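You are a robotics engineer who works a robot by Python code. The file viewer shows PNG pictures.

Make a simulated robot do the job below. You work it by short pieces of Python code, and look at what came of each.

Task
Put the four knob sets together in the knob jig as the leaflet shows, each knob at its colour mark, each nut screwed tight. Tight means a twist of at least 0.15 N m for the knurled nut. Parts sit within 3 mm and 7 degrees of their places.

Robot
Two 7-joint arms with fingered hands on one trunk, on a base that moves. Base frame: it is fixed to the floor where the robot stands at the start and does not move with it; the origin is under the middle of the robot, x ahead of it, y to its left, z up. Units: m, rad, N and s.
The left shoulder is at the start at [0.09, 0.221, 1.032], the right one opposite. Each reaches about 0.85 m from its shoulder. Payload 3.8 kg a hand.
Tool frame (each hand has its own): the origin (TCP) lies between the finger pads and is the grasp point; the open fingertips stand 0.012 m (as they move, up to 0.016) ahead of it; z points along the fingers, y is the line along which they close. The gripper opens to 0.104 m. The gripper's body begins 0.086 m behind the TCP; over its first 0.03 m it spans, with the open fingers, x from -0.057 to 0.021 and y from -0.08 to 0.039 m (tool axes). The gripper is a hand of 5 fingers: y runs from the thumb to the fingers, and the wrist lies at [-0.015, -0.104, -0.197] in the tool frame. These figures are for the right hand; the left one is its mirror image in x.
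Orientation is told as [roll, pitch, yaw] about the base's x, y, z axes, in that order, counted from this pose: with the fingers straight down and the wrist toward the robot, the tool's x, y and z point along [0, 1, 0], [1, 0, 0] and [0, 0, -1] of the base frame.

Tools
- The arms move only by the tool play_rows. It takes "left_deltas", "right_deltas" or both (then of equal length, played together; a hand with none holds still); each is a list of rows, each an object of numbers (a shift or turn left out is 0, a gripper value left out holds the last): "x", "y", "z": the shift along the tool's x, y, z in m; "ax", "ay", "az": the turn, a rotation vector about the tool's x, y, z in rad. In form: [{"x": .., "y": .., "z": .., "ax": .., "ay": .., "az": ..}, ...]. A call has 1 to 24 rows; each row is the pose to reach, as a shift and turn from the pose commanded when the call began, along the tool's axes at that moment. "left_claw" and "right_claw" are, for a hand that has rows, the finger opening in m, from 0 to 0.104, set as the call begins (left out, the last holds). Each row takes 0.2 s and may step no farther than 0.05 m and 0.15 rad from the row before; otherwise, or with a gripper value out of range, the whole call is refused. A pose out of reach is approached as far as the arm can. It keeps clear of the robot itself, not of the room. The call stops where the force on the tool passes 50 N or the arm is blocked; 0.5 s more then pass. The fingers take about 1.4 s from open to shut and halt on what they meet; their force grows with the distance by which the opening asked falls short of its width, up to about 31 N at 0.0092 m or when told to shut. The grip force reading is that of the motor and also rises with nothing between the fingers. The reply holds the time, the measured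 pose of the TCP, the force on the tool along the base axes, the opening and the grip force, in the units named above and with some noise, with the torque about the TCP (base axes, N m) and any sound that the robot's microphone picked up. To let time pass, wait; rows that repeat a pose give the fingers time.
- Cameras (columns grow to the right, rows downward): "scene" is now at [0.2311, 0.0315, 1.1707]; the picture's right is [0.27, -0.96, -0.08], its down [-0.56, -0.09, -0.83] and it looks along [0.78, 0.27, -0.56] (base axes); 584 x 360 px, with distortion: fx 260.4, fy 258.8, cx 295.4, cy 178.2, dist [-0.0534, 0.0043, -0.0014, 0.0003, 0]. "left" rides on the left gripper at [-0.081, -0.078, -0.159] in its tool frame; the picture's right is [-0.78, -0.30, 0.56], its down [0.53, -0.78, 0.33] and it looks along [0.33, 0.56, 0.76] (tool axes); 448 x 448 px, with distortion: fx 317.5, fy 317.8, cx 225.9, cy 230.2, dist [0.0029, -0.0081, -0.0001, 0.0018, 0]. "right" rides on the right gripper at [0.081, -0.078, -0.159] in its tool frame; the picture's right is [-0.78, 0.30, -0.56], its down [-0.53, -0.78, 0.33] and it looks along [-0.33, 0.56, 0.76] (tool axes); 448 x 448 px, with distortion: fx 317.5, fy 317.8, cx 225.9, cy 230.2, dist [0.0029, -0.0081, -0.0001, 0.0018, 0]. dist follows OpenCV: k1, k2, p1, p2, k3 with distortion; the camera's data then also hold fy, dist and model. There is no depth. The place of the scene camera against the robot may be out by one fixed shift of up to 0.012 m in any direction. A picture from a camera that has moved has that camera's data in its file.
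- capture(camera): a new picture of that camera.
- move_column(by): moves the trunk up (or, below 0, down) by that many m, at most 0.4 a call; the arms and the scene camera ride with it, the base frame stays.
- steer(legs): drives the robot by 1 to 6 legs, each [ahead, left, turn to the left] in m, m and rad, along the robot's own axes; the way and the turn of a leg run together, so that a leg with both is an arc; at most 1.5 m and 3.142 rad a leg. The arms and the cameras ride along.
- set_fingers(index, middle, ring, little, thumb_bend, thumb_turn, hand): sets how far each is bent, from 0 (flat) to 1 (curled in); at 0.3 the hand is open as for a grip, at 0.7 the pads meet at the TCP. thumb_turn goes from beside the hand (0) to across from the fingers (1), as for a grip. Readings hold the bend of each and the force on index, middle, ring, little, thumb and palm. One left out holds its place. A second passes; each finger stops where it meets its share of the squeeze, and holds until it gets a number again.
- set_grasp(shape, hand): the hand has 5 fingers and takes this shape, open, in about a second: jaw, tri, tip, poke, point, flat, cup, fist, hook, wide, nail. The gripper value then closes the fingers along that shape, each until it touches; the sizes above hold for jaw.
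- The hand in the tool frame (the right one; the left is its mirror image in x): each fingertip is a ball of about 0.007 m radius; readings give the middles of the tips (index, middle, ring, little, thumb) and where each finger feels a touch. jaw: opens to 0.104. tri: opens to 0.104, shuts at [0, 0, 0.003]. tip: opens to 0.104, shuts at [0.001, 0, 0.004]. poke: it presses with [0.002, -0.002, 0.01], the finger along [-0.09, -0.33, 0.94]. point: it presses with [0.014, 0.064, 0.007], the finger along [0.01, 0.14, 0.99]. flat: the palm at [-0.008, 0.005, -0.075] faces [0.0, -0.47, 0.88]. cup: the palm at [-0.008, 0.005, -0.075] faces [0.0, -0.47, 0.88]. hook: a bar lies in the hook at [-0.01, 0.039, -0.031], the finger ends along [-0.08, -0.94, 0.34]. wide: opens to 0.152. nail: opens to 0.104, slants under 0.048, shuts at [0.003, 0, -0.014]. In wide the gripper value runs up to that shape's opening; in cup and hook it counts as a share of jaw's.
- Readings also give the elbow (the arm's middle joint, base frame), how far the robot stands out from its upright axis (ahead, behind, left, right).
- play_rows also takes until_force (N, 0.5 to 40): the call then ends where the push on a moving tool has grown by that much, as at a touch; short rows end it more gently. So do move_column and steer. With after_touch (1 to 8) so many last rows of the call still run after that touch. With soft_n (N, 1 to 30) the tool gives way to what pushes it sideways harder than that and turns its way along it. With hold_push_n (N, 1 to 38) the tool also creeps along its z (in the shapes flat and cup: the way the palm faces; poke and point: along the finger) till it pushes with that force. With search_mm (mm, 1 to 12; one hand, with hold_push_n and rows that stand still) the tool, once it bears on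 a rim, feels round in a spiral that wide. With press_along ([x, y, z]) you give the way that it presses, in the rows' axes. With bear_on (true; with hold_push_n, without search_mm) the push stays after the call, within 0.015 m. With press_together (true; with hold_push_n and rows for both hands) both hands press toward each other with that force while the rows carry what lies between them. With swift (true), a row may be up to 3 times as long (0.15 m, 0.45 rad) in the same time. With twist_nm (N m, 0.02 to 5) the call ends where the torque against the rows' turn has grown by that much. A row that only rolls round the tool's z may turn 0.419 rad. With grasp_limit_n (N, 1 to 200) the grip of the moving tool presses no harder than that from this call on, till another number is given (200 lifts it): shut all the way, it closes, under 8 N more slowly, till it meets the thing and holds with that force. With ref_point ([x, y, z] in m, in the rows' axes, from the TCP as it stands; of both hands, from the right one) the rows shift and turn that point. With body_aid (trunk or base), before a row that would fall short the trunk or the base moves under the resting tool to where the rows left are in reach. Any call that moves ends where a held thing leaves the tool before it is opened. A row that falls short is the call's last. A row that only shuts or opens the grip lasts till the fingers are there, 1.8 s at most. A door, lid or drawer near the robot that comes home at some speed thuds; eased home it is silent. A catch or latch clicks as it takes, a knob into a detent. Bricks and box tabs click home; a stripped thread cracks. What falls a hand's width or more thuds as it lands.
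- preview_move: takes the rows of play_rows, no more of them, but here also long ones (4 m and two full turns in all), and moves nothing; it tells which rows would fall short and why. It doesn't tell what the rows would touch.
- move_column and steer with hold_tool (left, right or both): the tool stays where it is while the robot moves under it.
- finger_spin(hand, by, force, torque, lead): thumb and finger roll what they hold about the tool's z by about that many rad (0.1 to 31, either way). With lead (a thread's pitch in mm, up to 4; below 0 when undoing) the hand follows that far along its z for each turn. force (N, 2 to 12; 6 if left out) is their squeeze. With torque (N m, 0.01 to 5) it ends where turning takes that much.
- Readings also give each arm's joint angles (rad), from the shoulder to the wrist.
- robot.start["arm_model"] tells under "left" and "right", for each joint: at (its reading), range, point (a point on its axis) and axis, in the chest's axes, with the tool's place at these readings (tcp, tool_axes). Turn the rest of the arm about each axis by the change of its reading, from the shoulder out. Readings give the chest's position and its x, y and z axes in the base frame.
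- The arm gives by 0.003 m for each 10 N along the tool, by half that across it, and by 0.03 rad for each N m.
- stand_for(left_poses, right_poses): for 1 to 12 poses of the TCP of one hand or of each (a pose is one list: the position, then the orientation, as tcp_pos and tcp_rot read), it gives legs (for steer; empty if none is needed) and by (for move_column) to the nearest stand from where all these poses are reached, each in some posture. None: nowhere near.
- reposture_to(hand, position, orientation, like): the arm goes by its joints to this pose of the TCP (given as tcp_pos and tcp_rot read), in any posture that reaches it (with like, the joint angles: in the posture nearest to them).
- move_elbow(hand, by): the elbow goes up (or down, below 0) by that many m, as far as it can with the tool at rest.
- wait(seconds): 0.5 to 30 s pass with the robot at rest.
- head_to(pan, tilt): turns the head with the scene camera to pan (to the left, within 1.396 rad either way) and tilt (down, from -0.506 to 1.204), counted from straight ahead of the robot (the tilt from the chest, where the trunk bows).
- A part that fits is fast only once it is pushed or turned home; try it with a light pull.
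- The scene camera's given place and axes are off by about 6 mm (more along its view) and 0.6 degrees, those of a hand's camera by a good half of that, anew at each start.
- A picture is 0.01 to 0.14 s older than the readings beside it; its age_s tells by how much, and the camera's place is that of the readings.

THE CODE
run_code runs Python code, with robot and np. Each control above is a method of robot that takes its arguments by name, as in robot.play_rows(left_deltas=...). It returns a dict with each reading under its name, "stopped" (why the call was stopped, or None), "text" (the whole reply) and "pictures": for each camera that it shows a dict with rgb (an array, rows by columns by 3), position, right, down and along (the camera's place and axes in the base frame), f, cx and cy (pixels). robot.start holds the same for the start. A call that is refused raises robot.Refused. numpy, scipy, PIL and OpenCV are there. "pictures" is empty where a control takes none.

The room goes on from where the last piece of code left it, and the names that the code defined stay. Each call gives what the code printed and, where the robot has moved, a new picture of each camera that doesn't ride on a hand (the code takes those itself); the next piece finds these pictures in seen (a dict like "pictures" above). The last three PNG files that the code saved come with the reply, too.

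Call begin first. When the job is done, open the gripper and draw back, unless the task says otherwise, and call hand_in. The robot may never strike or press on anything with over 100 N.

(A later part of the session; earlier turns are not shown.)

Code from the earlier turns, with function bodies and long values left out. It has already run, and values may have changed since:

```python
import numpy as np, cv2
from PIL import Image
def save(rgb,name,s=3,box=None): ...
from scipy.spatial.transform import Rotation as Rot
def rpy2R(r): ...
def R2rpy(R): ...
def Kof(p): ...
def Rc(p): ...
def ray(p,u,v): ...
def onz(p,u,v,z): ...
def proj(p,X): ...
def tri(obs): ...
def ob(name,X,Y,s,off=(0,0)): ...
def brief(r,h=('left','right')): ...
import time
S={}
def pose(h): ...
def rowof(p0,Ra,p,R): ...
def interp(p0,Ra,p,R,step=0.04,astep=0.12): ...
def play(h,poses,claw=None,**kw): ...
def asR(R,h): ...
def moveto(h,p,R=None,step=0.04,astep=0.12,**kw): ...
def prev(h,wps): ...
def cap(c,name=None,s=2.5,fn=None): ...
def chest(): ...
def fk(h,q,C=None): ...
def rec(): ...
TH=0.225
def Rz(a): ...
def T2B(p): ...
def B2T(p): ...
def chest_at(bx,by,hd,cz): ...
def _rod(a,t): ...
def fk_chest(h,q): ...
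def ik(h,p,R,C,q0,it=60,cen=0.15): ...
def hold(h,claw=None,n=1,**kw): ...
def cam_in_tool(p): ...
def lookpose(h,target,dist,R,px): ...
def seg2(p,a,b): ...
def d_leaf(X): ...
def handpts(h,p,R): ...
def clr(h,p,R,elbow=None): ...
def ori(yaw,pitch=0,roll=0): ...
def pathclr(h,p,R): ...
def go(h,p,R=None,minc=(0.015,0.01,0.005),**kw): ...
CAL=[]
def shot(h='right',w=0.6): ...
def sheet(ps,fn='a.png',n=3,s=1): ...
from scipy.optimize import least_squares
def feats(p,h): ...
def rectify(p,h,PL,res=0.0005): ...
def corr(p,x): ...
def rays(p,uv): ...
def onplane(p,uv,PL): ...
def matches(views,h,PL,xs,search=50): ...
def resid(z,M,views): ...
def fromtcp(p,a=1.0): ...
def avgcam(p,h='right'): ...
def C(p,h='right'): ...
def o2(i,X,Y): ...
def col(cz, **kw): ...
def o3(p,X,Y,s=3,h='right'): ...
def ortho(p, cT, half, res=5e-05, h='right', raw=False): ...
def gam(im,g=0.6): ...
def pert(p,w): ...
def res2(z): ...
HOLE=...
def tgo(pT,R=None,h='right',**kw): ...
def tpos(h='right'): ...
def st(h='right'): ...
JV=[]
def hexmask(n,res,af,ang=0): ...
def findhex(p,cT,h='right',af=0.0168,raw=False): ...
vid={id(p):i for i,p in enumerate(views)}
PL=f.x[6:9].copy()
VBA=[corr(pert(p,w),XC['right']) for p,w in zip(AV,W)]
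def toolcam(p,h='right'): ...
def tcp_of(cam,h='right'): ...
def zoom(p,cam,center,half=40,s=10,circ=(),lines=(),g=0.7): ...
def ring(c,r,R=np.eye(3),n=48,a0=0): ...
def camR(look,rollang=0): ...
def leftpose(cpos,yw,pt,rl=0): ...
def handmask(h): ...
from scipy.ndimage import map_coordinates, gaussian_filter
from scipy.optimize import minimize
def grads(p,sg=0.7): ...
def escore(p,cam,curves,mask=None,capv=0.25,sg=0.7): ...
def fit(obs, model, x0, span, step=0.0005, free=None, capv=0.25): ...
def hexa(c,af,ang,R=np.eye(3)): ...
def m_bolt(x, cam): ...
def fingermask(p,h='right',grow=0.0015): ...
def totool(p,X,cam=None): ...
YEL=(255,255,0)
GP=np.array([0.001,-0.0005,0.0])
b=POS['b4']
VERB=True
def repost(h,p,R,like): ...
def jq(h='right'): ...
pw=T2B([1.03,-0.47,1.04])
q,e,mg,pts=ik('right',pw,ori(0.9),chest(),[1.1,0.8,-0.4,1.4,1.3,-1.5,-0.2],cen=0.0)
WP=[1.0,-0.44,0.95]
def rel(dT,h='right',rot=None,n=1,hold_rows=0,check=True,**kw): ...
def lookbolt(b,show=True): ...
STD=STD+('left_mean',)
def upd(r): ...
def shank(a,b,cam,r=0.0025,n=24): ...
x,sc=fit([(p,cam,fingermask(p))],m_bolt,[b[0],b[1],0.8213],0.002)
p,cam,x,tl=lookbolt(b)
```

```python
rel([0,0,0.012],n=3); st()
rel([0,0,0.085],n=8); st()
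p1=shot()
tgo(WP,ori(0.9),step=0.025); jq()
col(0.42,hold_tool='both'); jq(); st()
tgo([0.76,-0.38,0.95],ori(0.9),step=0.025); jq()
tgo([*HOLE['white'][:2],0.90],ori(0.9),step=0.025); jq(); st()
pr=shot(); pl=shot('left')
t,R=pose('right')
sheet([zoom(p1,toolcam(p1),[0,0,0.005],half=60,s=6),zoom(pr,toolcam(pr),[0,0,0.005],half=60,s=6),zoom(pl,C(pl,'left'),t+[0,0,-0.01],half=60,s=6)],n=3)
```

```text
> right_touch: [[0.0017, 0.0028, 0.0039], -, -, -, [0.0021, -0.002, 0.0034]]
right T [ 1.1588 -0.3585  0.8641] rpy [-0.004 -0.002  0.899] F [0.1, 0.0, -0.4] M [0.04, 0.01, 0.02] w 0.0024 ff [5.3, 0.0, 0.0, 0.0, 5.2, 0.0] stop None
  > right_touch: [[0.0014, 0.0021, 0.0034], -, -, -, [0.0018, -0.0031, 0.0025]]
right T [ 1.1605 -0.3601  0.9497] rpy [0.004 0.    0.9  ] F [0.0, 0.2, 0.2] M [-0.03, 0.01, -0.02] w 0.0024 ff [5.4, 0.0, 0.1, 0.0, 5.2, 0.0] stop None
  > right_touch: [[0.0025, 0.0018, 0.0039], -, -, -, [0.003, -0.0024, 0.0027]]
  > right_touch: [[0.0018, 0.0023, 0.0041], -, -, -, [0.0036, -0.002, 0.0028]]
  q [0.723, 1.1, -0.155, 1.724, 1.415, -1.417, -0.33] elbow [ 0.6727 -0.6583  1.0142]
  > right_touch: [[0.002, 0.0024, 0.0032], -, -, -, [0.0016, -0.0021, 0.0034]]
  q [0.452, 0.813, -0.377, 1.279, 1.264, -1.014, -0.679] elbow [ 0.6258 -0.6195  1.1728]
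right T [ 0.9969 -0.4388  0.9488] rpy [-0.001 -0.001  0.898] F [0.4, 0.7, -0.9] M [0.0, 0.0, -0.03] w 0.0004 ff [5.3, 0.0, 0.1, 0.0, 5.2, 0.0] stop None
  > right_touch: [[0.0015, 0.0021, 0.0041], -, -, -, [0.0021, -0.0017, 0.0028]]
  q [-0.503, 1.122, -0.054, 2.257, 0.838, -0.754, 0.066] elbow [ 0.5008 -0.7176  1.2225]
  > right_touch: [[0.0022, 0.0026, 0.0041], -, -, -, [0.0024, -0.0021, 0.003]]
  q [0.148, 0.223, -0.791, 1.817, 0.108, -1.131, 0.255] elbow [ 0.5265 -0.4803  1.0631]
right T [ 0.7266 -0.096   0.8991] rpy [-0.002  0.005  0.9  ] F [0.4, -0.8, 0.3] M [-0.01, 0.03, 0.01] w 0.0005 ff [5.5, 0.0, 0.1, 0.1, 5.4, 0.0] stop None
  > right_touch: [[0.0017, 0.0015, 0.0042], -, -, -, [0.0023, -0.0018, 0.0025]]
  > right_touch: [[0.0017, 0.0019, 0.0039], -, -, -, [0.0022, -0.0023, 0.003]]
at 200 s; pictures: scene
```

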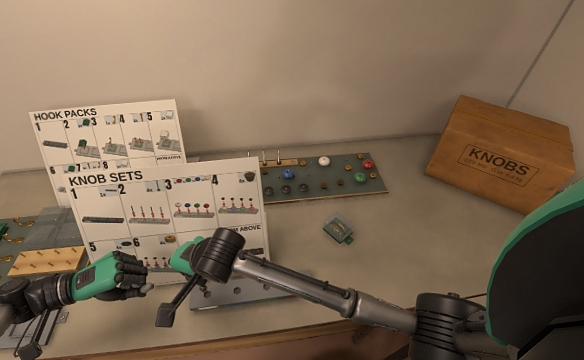

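View /workdir/runs/start0/a.png

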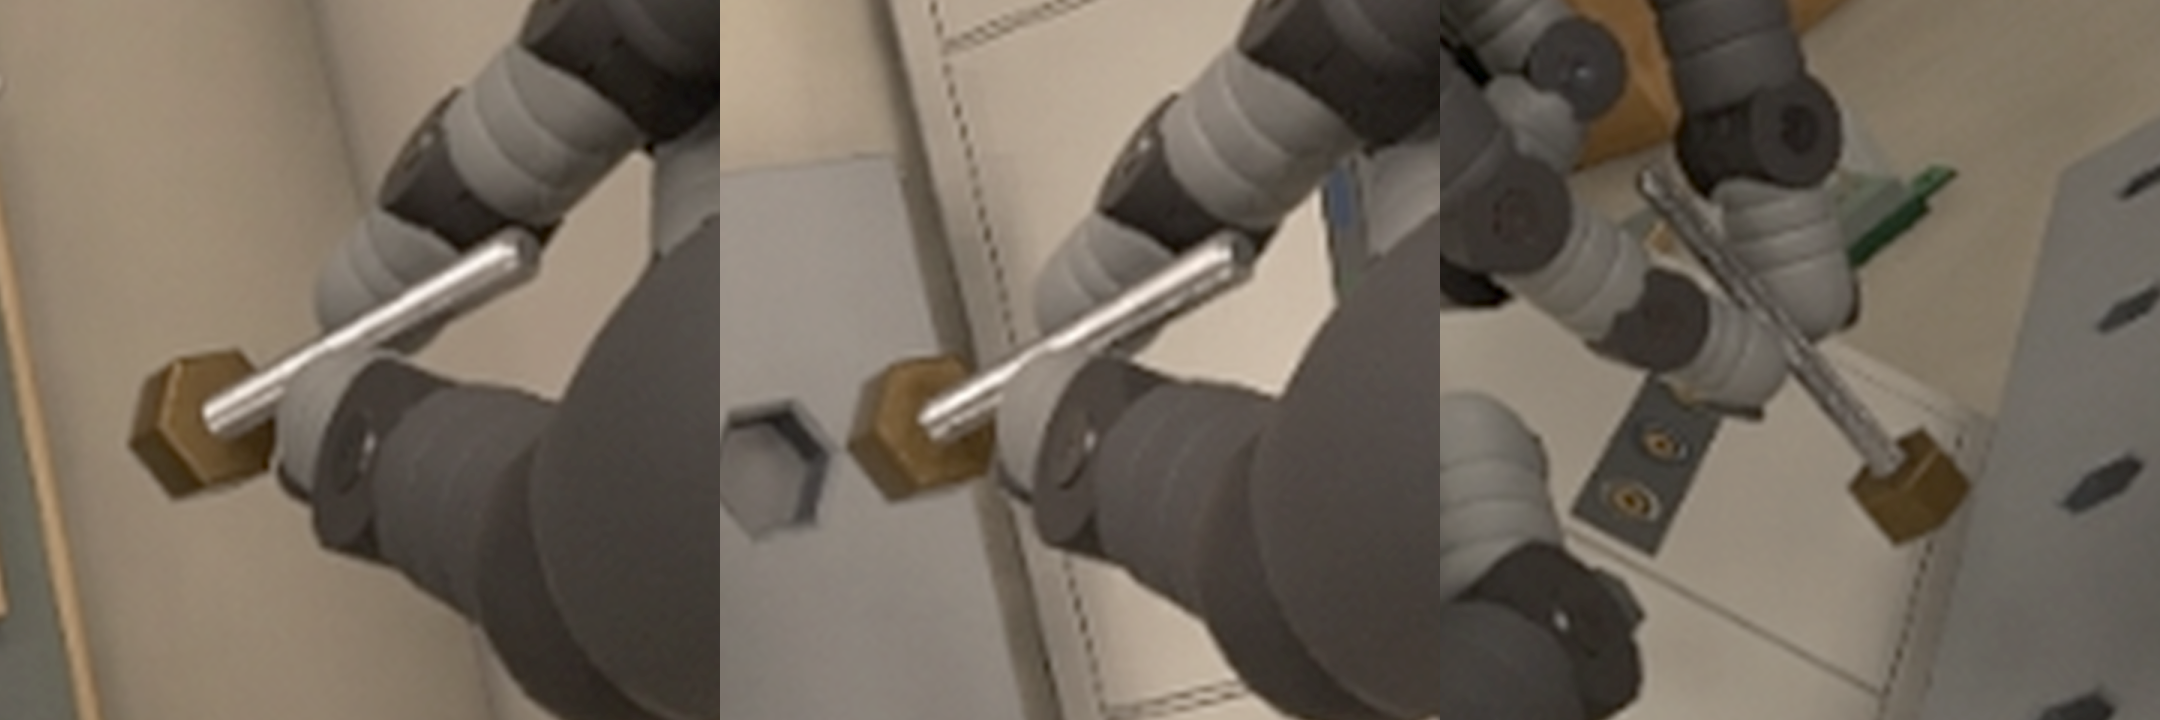

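```python
def upd(r):
    if 'left_tcp_pos' in r: S.clear(); S.update({k:v for k,v in r.items() if k!='pictures'})
    ex=[l for l in r['text'].split('\n') if not l.startswith(STD)]
    if ex and VERB: print('  >',' | '.join(ex))
    return r
def unzoom(cam,center,half,s,X,Y): 
    uv=proj(cam,center)[0]; return uv[0]-half+X/s,uv[1]-half+Y/s
cr=C(pr); cl=C(pl,'left'); tc=toolcam(pr)
A,e1=tri([(cr,*unzoom(tc,[0,0,0.005],60,6,215,420)),(cl,*unzoom(cl,t+[0,0,-0.01],60,6,445,460))])
B,e2=tri([(cr,*unzoom(tc,[0,0,0.005],60,6,520,250)),(cl,*unzoom(cl,t+[0,0,-0.01],60,6,208,180))])
print(B2T(A),e1,B2T(B),e2,np.linalg.norm(B-A),B2T(B-A)/np.linalg.norm(B-A),totool(pr,A),totool(pr,B))
HH=0.009
def boltR(x): return Rz(TH)@Rot.from_rotvec([x[3]*30,x[4]*30,0]).as_matrix()@Rz(x[5]*100)   # scaled so that 0.001 is a like step
def m_bolt6(x,cam):
    c=T2B(x[:3]); R=boltR(x); ax=R[:,2]; V=ring([0,0,0],0.014/np.sqrt(3),n=6)@R.T+c; out=[]
    vis=[((V[i]+V[i+1])/2-c)@(cam['position']-V[i])>0 for i in range(6)]
    for i in range(6):
        out.append(np.linspace(V[i],V[i+1],8))
        if vis[i]: out.append(np.linspace(V[i],V[i+1],8)-ax*HH)
        if vis[i] or vis[i-1]: out.append(np.linspace(V[i],V[i]-ax*HH,8))
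    return out+shank(c+ax*0.003,c+ax*0.054,cam)
def fastobs(curves): return curves
def refine(obs,model,x0,free,steps=0.5,capv=0.25,sg=0.7):
    x0=np.array(x0,float)
    def G(d): y=x0.copy(); y[free]+=d*0.001; return -sum(escore(p,cam,model(y,cam),m,capv,sg) for p,cam,m in obs)
    r=minimize(G,np.zeros(len(free)),method='Nelder-Mead',options=dict(initial_simplex=np.r_[np.zeros((1,len(free))),np.eye(len(free))*steps],xatol=0.02,fatol=1e-5,maxfev=700))
    x=x0.copy(); x[free]+=r.x*0.001; return x,-r.fun/len(obs)
def escore(p,cam,curves,mask=None,capv=0.25,sg=0.7):
    gx,gy=grads(p,sg)
    uv=proj(cam,np.concatenate(curves)); ok=np.ones(len(uv)-1,bool); ok[np.cumsum([len(L) for L in curves])[:-1]-1]=False
    m=((uv[1:]+uv[:-1])/2)[ok]; t=np.diff(uv,axis=0)[ok]; ln=np.linalg.norm(t,axis=1)+1e-9; t/=ln[:,None]
    x=np.clip(m[:,0],0,446.99); y=np.clip(m[:,1],0,446.99); i=y.astype(int); j=x.astype(int); a=(y-i)[:,None]; b=(x-j)[:,None]
    I=lambda G:G[i,j]*(1-a)*(1-b)+G[i+1,j]*a*(1-b)+G[i,j+1]*(1-a)*b+G[i+1,j+1]*a*b
    g=np.linalg.norm(I(gx)*t[:,1:]-I(gy)*t[:,:1],axis=1)/1.73; g=capv*np.tanh(g/capv)
    if mask is not None: g=g*mask[np.round(y).astype(int),np.round(x).astype(int)]
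    return float((g*ln).sum()/ln.sum())
d=B2T(B-A)/np.linalg.norm(B-A)
def thumbmask(p):
    tc=toolcam(p); m=np.ones((448,448),np.float32); tt=np.array(p['tips'][4])
    for X in np.linspace(tt,tt+[0,-0.004,-0.03],12):
        u=proj(tc,X)[0]; cv2.circle(m,(int(round(u[0])),int(round(u[1]))),int(0.0085/((X-tc['position'])@tc['along'])*317),0,-1)
    return m
obs=[(pr,cr,thumbmask(pr)),(pl,cl,None)]
res=[refine(obs,m_bolt6,[*B2T(A),-d[1]/30,d[0]/30,sp/100],[0,1,2,3,4,5]) for sp in(-0.25,-0.1,0.05,0.2)]
for x,sc in res: print(x[:3],x[3:]*[30,30,100],sc)
x=max(res,key=lambda r:r[1])[0]
def show2(x,model,cen,half=45,s=9,fn='a.png',obs_=None):
    sheet([zoom(p,c,cen,half=half,s=s,lines=[(L,YEL) for L in model(x,c)]) for p,c,m in (obs_ or obs)],fn,n=len(obs_ or obs))
show2(x,m_bolt6,T2B(x[:3])+[0,0,0.022])
```

```text
[ 0.7249 -0.0974  0.8691] [0.0009, 0.0009] [ 0.727  -0.0921  0.923 ] [0.0, 0.0] 0.054136727338362715 [0.0374 0.098  0.9945] [ 0.0014 -0.0022  0.0296] [ 0.003   0.003  -0.0242]
[ 0.7257 -0.0976  0.8686] [-0.0869  0.0173 -0.0835] 0.14199406015490001
[ 0.7256 -0.0976  0.8688] [-0.0876  0.0236 -0.0838] 0.14209092365439446
[ 0.7255 -0.0975  0.8687] [-0.086   0.0275 -0.0194] 0.1417771303098952
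[ 0.7256 -0.0975  0.8684] [-0.0817  0.0186  0.0029] 0.14123847522667304
at 200 s; pictures: a.png
```

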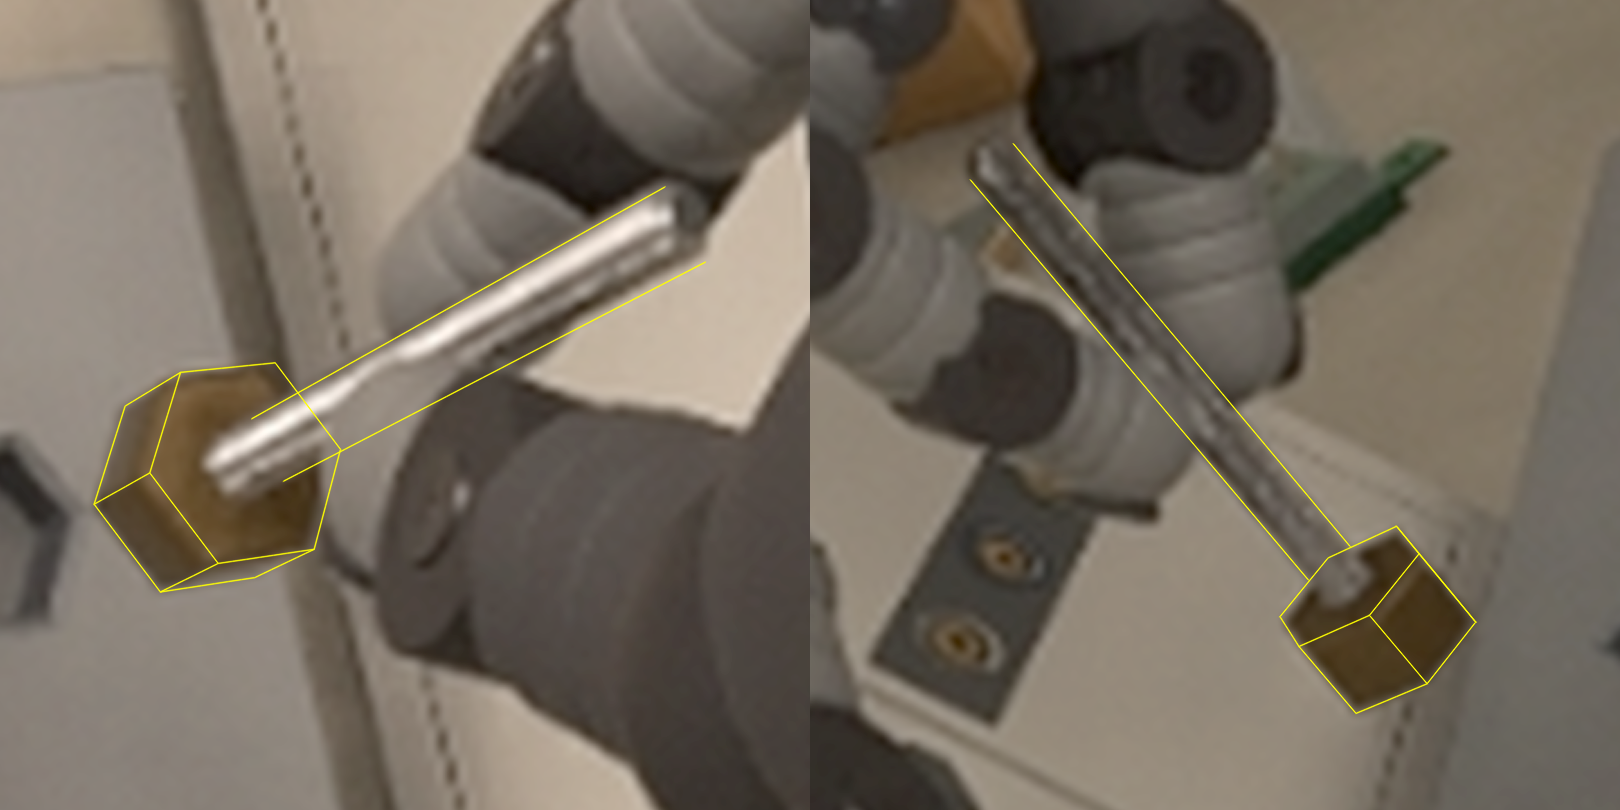

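```python
def shiftcam(cam,dT): q=dict(cam); q['position']=cam['position']+T2B(dT); return q
def locpocket(p,h,names_):
    cam=C(p,h); ds=[]
    for n in names_:
        X=findhex(cam,HOLE[n],raw=True)
        if X is not None: ds.append(HOLE[n]-X)
    if not ds: print('no pocket in',h); return cam
    return shiftcam(cam,np.mean(ds,0))
def measure_bolt(n,x0,loc=True,shifts=None):
    pr=shot(w=0.5); pl=cap('left',s=0)
    cr=locpocket(pr,'right',[n]) if loc else C(pr); cl=locpocket(pl,'left',[n]) if loc else C(pl,'left')
    print('cam shifts',np.round(B2T(cr['position']-C(pr)['position'])*1000,1),np.round(B2T(cl['position']-C(pl,'left')['position'])*1000,1))
    obs=[(pr,cr,thumbmask(pr)),(pl,cl,None)]
    if callable(x0): x0=x0(cr)
    res=[]
    for sp in(-0.08,0,0.08):
        y=np.array(x0); y[5]+=sp/100; res.append(refine(obs,m_bolt6,y,[0,1,2,3,4,5]))
    sc=np.array([r[1] for r in res]); w=np.exp((sc-sc.max())/0.001); x=(np.array([r[0] for r in res])*w[:,None]).sum(0)/w.sum()
    bot=x[:3]-B2T(boltR(x)[:,2])*HH
    print('head bottom - pocket mm',np.round((bot-HOLE[n])*1000,1),'tilt,spin',np.round(x[3:]*[30,30,100],3),'spins',[round(r[0][5]*100,3) for r in res],np.round(sc,3))
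    return x,obs
def inhand(x,cam):
    t,R=tcp_of(cam); return R.T@(T2B(x[:3])-t),R.T@boltR(x)
def x_from_inhand(IH,cam):
    t,R=tcp_of(cam); c=B2T(t+R@IH[0]); M=Rz(-TH)@R@IH[1]; ax=M[:,2]; rv=np.cross([0,0,1],ax); rv*=np.arcsin(np.linalg.norm(rv))/(np.linalg.norm(rv)+1e-12)
    M2=Rot.from_rotvec(rv).as_matrix().T@M; return np.r_[c,rv[0]/30,rv[1]/30,np.arctan2(M2[1,0],M2[0,0])/100]
def align_bolt(x,cam,n,dz,**kw):
    # relative move that sets the bolt upright with its head bottom dz over the pocket rim
    t,R=tcp_of(cam); D=Rz(TH+0.002)@boltR(x).T; c=T2B(x[:3]); cn=T2B(HOLE[n]+[0,0,dz+HH]); tn=cn+D@(t-c)
    return rel(B2T(tn-t),rot=B2T(Rot.from_matrix(D).as_rotvec()),**kw)
x[5]=-0.05/100
IH=inhand(x,cr)
align_bolt(x,cr,'white',0.012,n=4); st()
x,obs=measure_bolt('white',lambda cam:x_from_inhand(IH,cam))
def mb(n): return lambda x,c:m_bolt6(x,c)+[hexa(T2B(HOLE[n]),0.0168,TH)]
show2(x,mb('white'),T2B(x[:3])+[0,0,0.008],half=50,s=9)
```

```text
Traceback (most recent call last):
  File "code46", line 34, in <module>
    align_bolt(x,cr,'white',0.012,n=4); st()
    ~~~~~~~~~~^^^^^^^^^^^^^^^^^^^^^^^^
TypeError: align_bolt() got multiple values for argument 'n'
at 200 s; pictures: none, as the robot has not moved
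```

```python
def align_bolt(x,cam,nm,dz,**kw):
    t,R=tcp_of(cam); D=Rz(TH+0.002)@boltR(x).T; c=T2B(x[:3]); cn=T2B(HOLE[nm]+[0,0,dz+HH]); tn=cn+D@(t-c)
    return rel(B2T(tn-t),rot=B2T(Rot.from_matrix(D).as_rotvec()),**kw)
def mb(n): return lambda x,c:m_bolt6(x,c)+[hexa(T2B(HOLE[n]),0.0168,TH)]
align_bolt(x,cr,'white',0.020,n=4); st()
x,obs=measure_bolt('white',lambda cam:x_from_inhand(IH,cam))
show2(x,mb('white'),T2B(x[:3])+[0,0,0.004],half=50,s=9)
```

```text
right T [ 0.7281 -0.0948  0.8774] rpy [ 0.04  -0.074  0.951] F [-0.2, -0.2, -0.9] M [-0.02, 0.0, 0.01] w 0.0008 ff [5.4, 0.0, 0.0, 0.0, 5.2, 0.1] stop None
no pocket in right
cam shifts [0. 0. 0.] [-0.4 -0.8  0. ]
head bottom - pocket mm [-2.2  0.7 19.7] tilt,spin [-0.006 -0.    -0.016] spins [np.float64(-0.02), np.float64(0.023), np.float64(0.085)] [0.135 0.127 0.131]
at 201 s; pictures: scene, a.png
```

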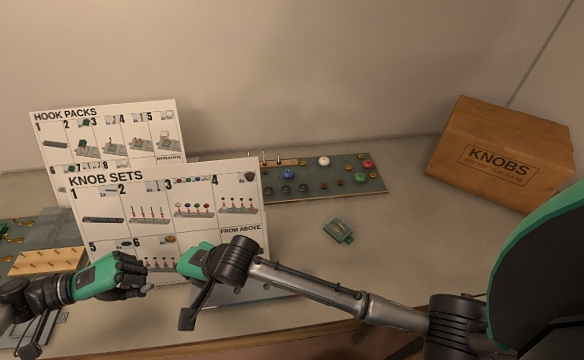

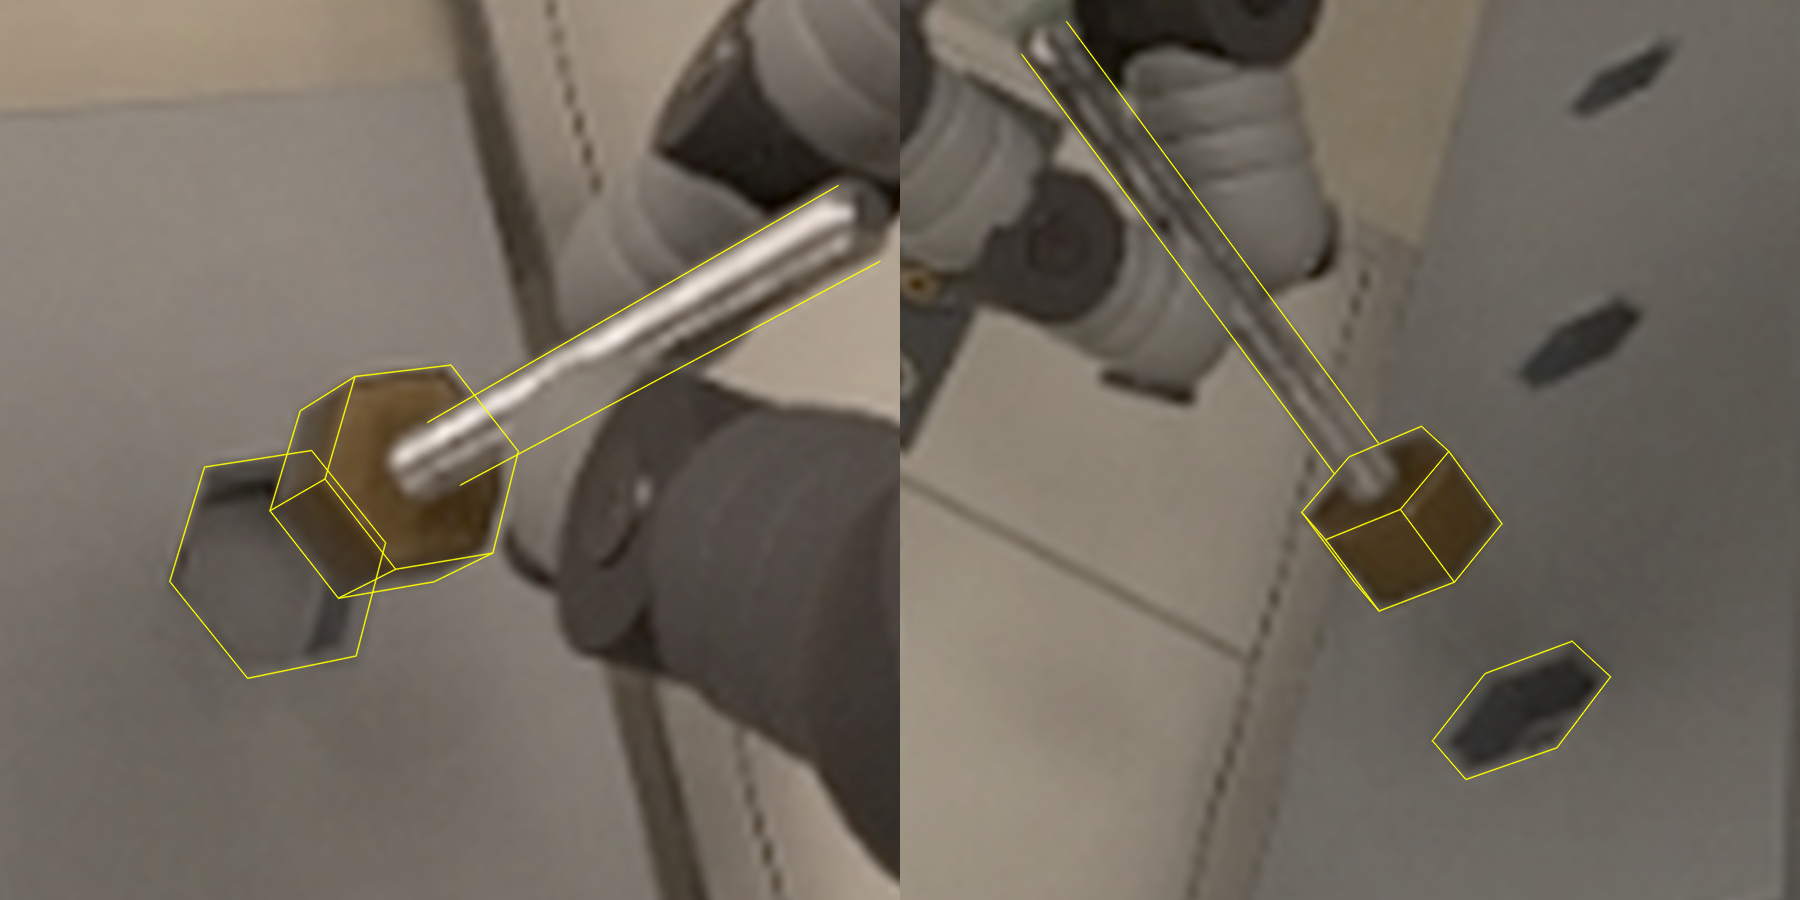

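```python
RES=0.0005
_vv,_zz=np.meshgrid(np.arange(0.19,-0.26,-RES),np.arange(1.10,0.79,-RES*0.866))
XL=np.stack([PL[0]+PL[1]*_vv+PL[2]*(_zz-0.9),_vv,_zz],-1)@Rz(TH).T
def fproj(cam,X):
    Xc=(X-cam['position'])@Rc(cam); z=np.maximum(Xc[...,2],1e-3); x=Xc[...,0]/z; y=Xc[...,1]/z; k1,k2,p1,p2,_=cam['dist']; r2=np.minimum(x*x+y*y,4); f=1+k1*r2+k2*r2*r2
    return np.stack([cam['f']*(x*f+2*p1*x*y+p2*(r2+2*x*x))+cam['cx'],cam['fy']*(y*f+p1*(r2+2*y*y)+2*p2*x*y)+cam['cy']],-1)
def proj(p,X): return fproj(p,np.atleast_2d(np.array(X,float)))
def rect2(cam,h):
    uv=fproj(cam,XL).astype(np.float32); g=cv2.cvtColor(cam['rgb'],cv2.COLOR_RGB2GRAY).astype(np.float32)
    return cv2.remap(g,uv[...,0],uv[...,1],cv2.INTER_CUBIC),cv2.remap(handmask(h),uv[...,0],uv[...,1],cv2.INTER_NEAREST),uv
acc=0;wt=0
nL=T2B([1,-PL[1],-PL[2]]); nL/=np.linalg.norm(nL)
for p in CAL+JV:
    cam=VBA[vid[id(p)]]; g,m,uv=rect2(cam,'right'); m=cv2.erode(m,np.ones((25,25),np.uint8))>0
    d=XL-cam['position']; dist=np.linalg.norm(d,axis=-1); w=m*((d@nL)/dist**3/10)**3
    bg=cv2.GaussianBlur(cv2.dilate(g,np.ones((41,41),np.uint8)),(0,0),15); acc=acc+w*g/(bg+1); wt=wt+w
MOS=(acc/(wt+1e-9)).astype(np.float32); MOSb=cv2.GaussianBlur(MOS,(0,0),1.3)
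mm=((wt>1e-6)&(_zz>0.818)&(_zz<1.05)&(_vv>-0.238)&(_vv<0.16)).astype(np.uint8)
FE=cv2.goodFeaturesToTrack(MOSb,400,0.02,14,mask=cv2.erode(mm,np.ones((9,9),np.uint8)),blockSize=9)[:,0].astype(int); print(len(FE))
def loc(p,h='right',verbose=True):
    if 'loc' in p: return p['loc']
    cam0=C(p,h); cam=cam0; W=16
    for sr in(12,5):
        g,m,uv=rect2(cam,h); g=cv2.GaussianBlur(g,(0,0),1.0); X=[];U=[]
        for x,y in FE:
            if y<W+sr or x<W+sr or y+W+sr>=g.shape[0] or x+W+sr>=g.shape[1] or m[y-W:y+W+1,x-W:x+W+1].min()==0: continue
            s=cv2.matchTemplate(g[y-W-sr:y+W+sr+1,x-W-sr:x+W+sr+1],MOSb[y-W:y+W+1,x-W:x+W+1],cv2.TM_CCOEFF_NORMED); _,mx,_,(px,py)=cv2.minMaxLoc(s)
            if mx<0.85 or px in(0,2*sr) or py in(0,2*sr): continue
            dx=(s[py,px-1]-s[py,px+1])/(2*(s[py,px-1]-2*mx+s[py,px+1])); dy=(s[py-1,px]-s[py+1,px])/(2*(s[py-1,px]-2*mx+s[py+1,px]))
            xx,yy=x+px+dx-sr,y+py+dy-sr
            X.append(XL[y,x]); U.append([map_coordinates(uv[...,k],[[yy],[xx]],order=1)[0] for k in(0,1)])
        if len(X)<5: print('loc: only',len(X),'points',h); p['loc']=cam0; return cam0
        X=np.array(X);U=np.array(U)
        f=least_squares(lambda w:np.r_[(proj(pert(cam0,w),X)-U).ravel()/0.35,w/np.array([.0006]*3+[.0012]*3)/2],np.zeros(6),loss='soft_l1',x_scale=0.001) 
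        f=least_squares(lambda w:np.r_[np.tanh((proj(pert(cam0,w),X)-U).ravel()/1.0)/0.4,w/np.array([.0006]*3+[.0012]*3)],f.x,x_scale=0.001)
        cam=pert(cam0,f.x)
    if verbose: print('loc',h,len(X),'pts',np.round(B2T(f.x[:3])*1000,1),np.round(B2T(f.x[3:])*1000,1),'res',round(float(np.median(abs(proj(cam,X)-U))),2))
    p['loc']=cam; return cam
t0=time.time()
pr,pl=obs[0][0],obs[1][0]; cr=loc(pr); cl=loc(pl,'left'); print(time.time()-t0)
for n in HOLE:
    for c in(cr,cl):
        uv=proj(c,T2B(HOLE[n]))[0]
        if uv.min()>20 and uv.max()<428:
            X=findhex(c,HOLE[n],raw=True); print(n,None if X is None else np.round((X-HOLE[n])*1000,1),end=' ')
def measure_bolt(n,x0,new=True):
    global pr,pl
    if new: pr=shot(w=0.5); pl=cap('left',s=0)
    cr=loc(pr); cl=loc(pl,'left')
    obs=[(pr,cr,thumbmask(pr)),(pl,cl,None)]
    if callable(x0): x0=x0(cr)
    res=[]
    for sp in(-0.08,0,0.08):
        y=np.array(x0); y[5]+=sp/100; y=refine(obs,m_bolt6,y,[0,1,2],sg=1.2,steps=1.0)[0]; res.append(refine(obs,m_bolt6,y,[0,1,2,3,4,5]))
    sc=np.array([r[1] for r in res]); w=np.exp((sc-sc.max())/0.001); x=(np.array([r[0] for r in res])*w[:,None]).sum(0)/w.sum()
    bot=x[:3]-B2T(boltR(x)[:,2])*HH
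    print('head bottom - pocket mm',np.round((bot-HOLE[n])*1000,1),'tilt,spin',np.round(x[3:]*[30,30,100],3),'spins',np.round([r[0][5]*100 for r in res],3),np.round(sc,3))
    return x,obs
x,obs=measure_bolt('white',x,new=False)
show2(x,mb('white'),T2B(x[:3])+[0,0,0.004],half=50,s=9)
```

```text
238
loc right 46 pts [-0.6 -0.3  1. ] [-0.3 -0.9  0.7] res 0.04
loc left 27 pts [-0.7 -0.1  0.1] [-0.  -0.6 -0.8] res 0.05
0.6995978355407715
white None white [-0.3  0.7  0. ] blue [-0.1  0.1  0. ] blue [-0.4  0.9  0. ] green [-0.9  0.7  0. ] red [0.1 1.3 0. ] head bottom - pocket mm [-2.2  0.6 19.4] tilt,spin [-0.006  0.001 -0.008] spins [-0.008 -0.007 -0.007] [0.135 0.135 0.135]
at 201 s; pictures: a.png
```

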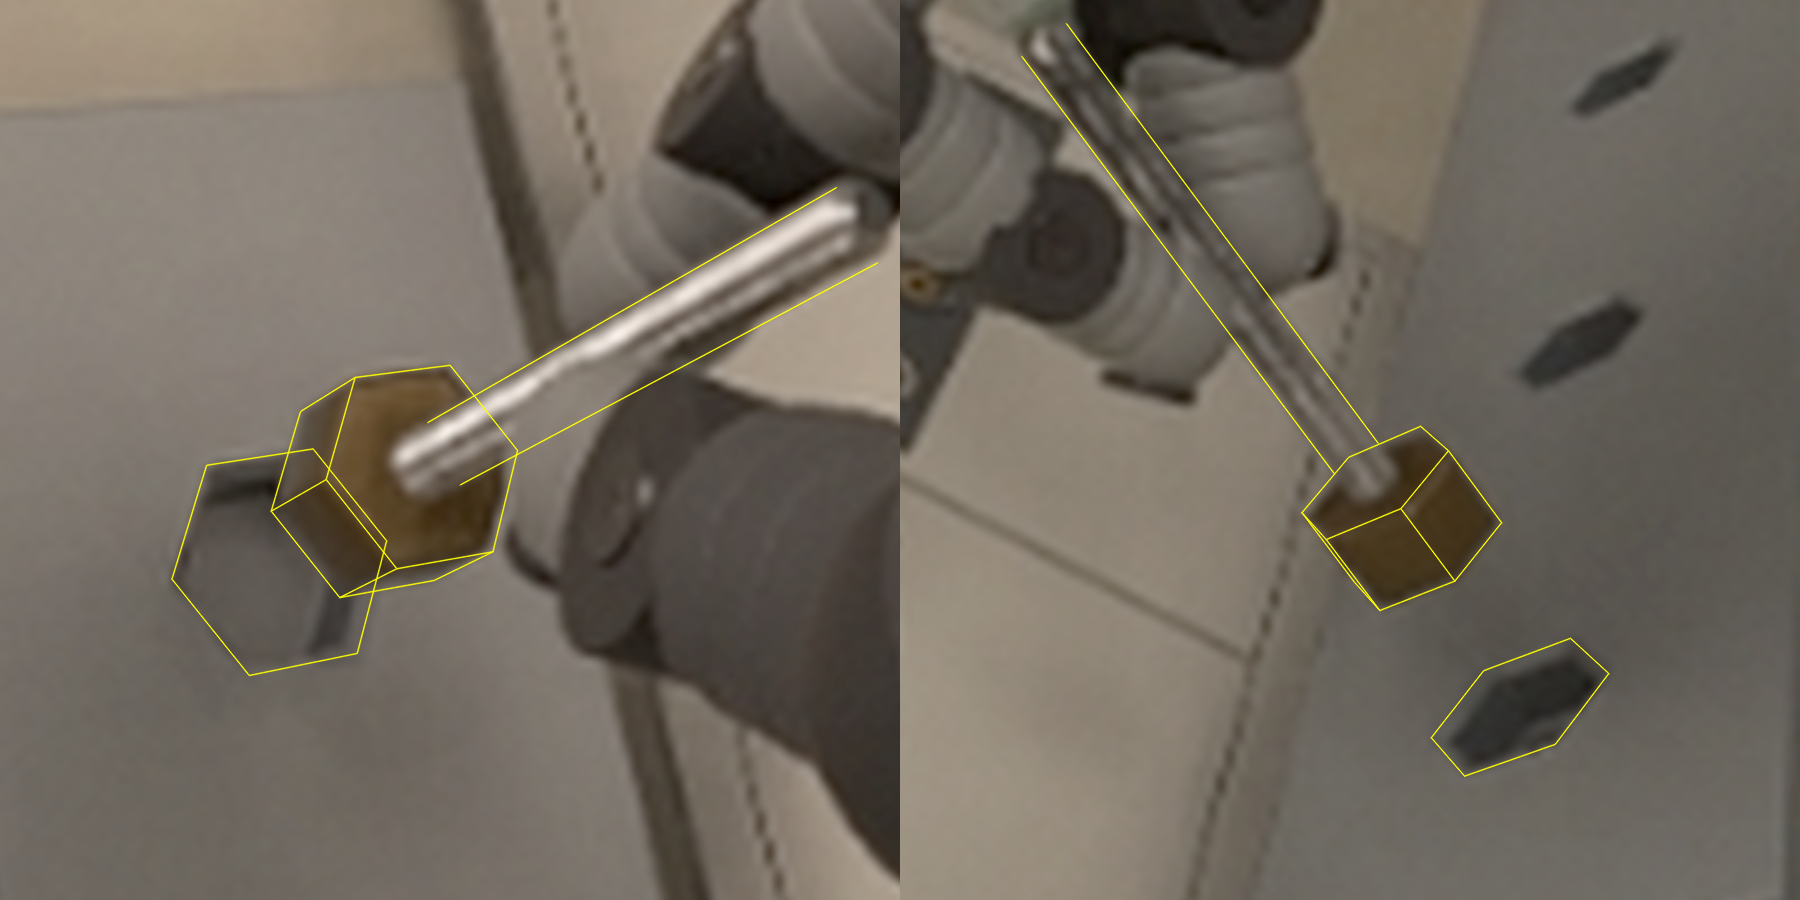

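```python
for it in range(3):
    IH=inhand(x,obs[0][1])
    align_bolt(x,obs[0][1],'white',0.004,n=3); 
    x,obs=measure_bolt('white',lambda cam:x_from_inhand(IH,cam))
    if np.abs((x[:3]-HOLE['white'])[:2]).max()<0.0005: break
st()
show2(x,mb('white'),T2B(x[:3])+[0,0,0.004],half=50,s=9)
```

```text
loc right 43 pts [-0.1 -0.  -0.6] [-0.9  0.1  0.7] res 0.03
loc left 30 pts [-0.7 -0.1  0.1] [ 0.1 -0.6 -0.8] res 0.06
head bottom - pocket mm [0.5 0.1 3. ] tilt,spin [ 0.001 -0.005 -0.011] spins [-0.035 -0.017  0.01 ] [0.118 0.118 0.118]
right T [ 0.7294 -0.0965  0.8644] rpy [ 0.037 -0.085  0.96 ] F [0.1, 0.4, -1.2] M [0.01, 0.0, 0.0] w 0.0008 ff [5.4, 0.1, 0.0, 0.0, 5.2, 0.1] stop None
at 203 s; pictures: scene, a.png
```

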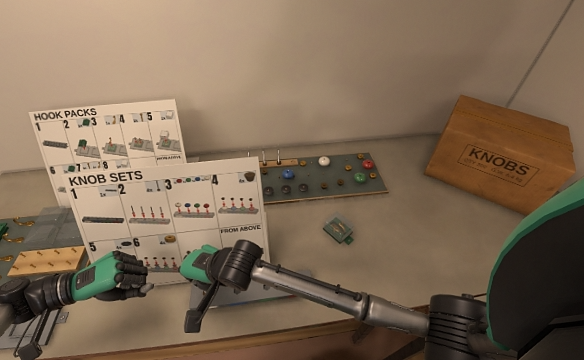

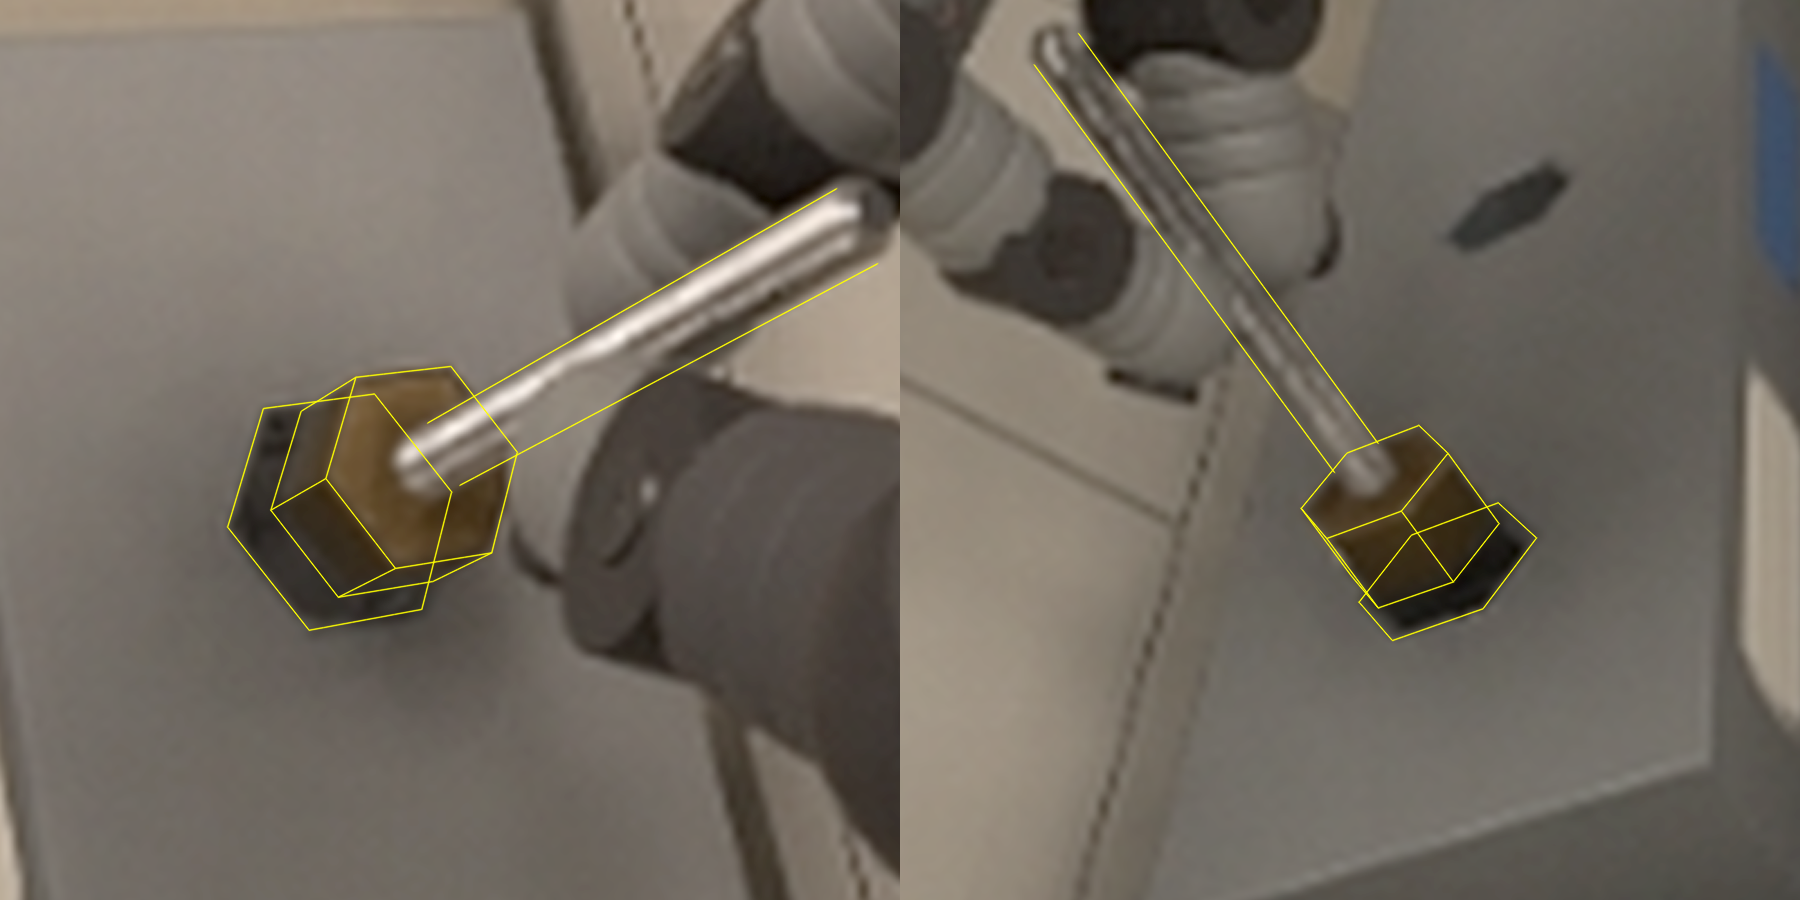

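```python
IH=inhand(x,obs[0][1])
r=rel([-0.0004,0,-0.014],n=14,until_force=2.5); st()
x,obs=measure_bolt('white',lambda cam:x_from_inhand(IH,cam)); print(S['right_mean force'])
show2(x,mb('white'),T2B(x[:3])+[0,0,0.01],half=50,s=9)
```

```text
> stopped in row 14 (right hand): the force on the tool changed by as much as was asked; the commanded pose now lies on the row's line, as far along as the tool got
STOPPED: stopped in row 14 (right hand): the force on the tool changed by as much as was asked; the commanded pose now lies on the row's line, as far along as the tool got
right T [ 0.7279 -0.0959  0.8518] rpy [ 0.037 -0.085  0.96 ] F [-0.4, 0.0, 1.4] M [-0.03, -0.01, -0.02] w 0.0017 ff [5.6, 0.0, 0.1, 0.0, 5.8, 0.1] stop stopped in row 14 (right hand): the force on the tool changed by as much as was asked; the commanded pose now lies on the row's line, as far along as the tool got
loc right 41 pts [0.2 0.3 0.2] [-0.  -0.3  0. ] res 0.03
loc left 31 pts [-0.7 -0.1  0.1] [-0.  -0.7 -0.6] res 0.05
head bottom - pocket mm [ 1.3  0.7 -6.5] tilt,spin [-0.002 -0.006 -0.024] spins [-0.036 -0.033 -0.024] [0.09  0.09  0.096]
[0.58, -0.3, 1.22]
at 207 s; pictures: scene, a.png
```

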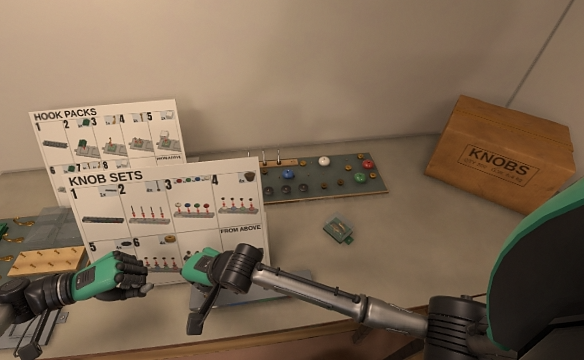

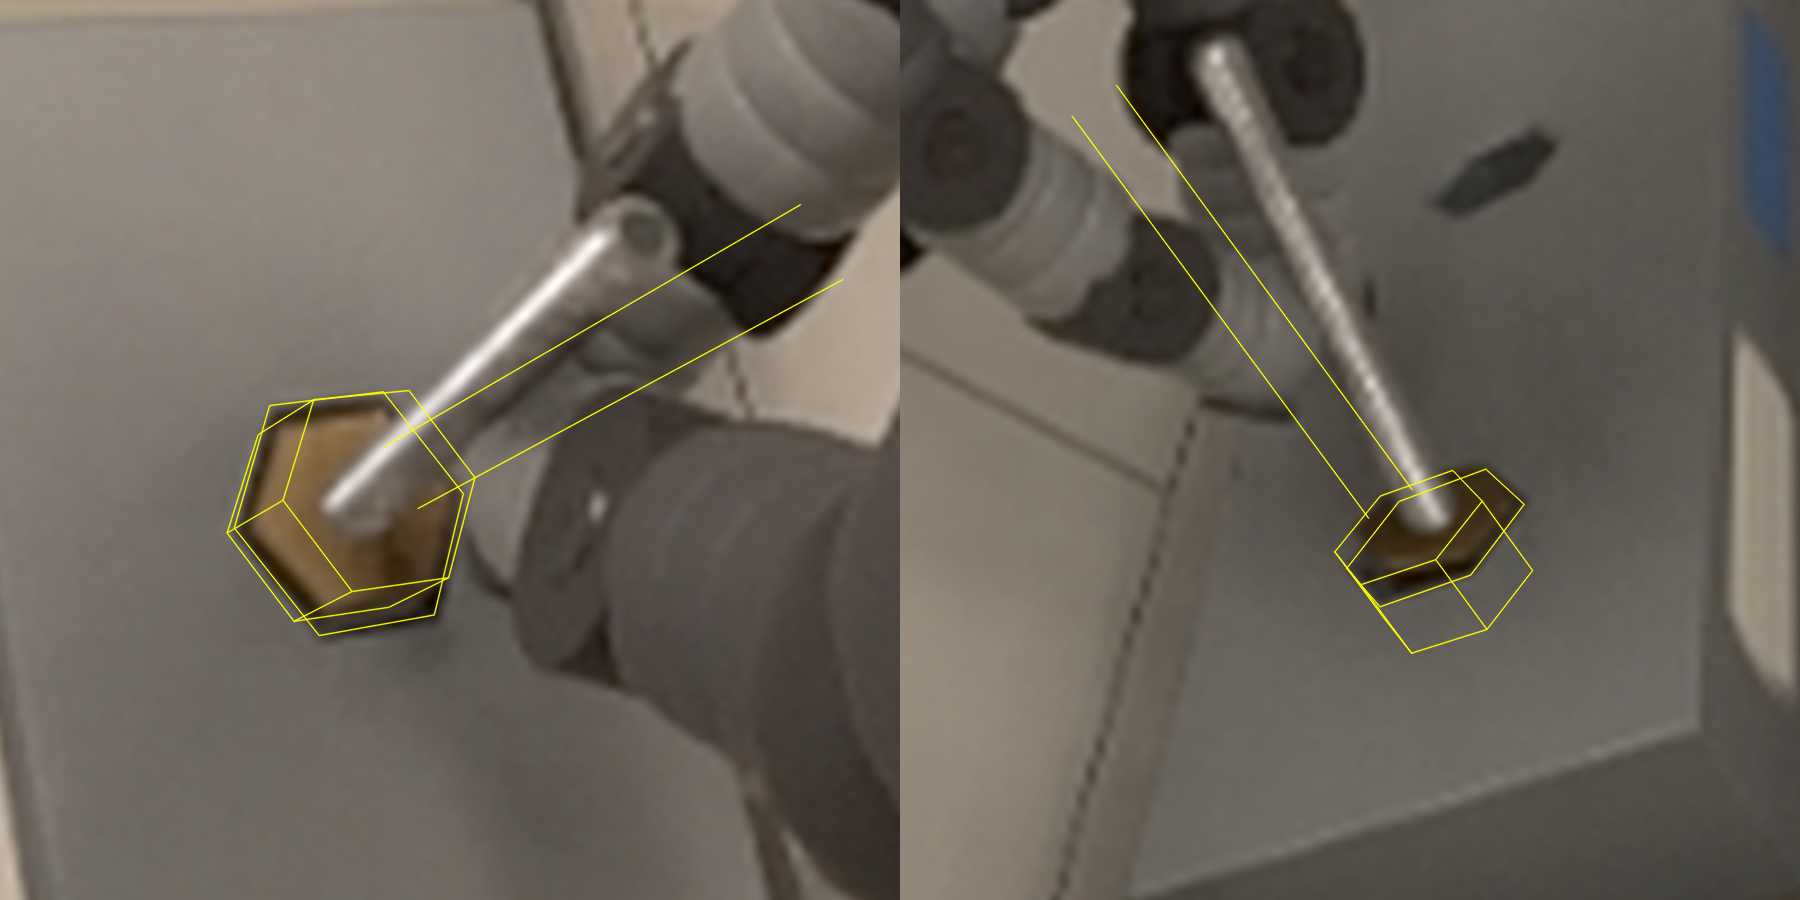

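```python
hold('right',0.022); st()
pr=shot(); pl=cap('left',s=0); obs=[(pr,loc(pr),None),(pl,loc(pl,'left'),None)]
x=np.r_[HOLE['white'],0,0,0]
show2(x,mb('white'),T2B(x[:3])+[0,0,0.02],half=50,s=9)
```

```text
right T [ 0.728  -0.0963  0.851 ] rpy [ 0.038 -0.085  0.961] F [0.5, -0.2, 0.3] M [0.01, 0.0, 0.03] w 0.0234 ff [0.0, 0.0, 0.0, 0.1, 0.0, 0.0] stop None
loc right 41 pts [0.2 0.3 0.2] [-0.4 -0.5  0.2] res 0.04
loc left 31 pts [-0.7 -0.1  0.1] [ 0.1 -0.6 -0.8] res 0.05
at 209 s; pictures: scene, a.png
```

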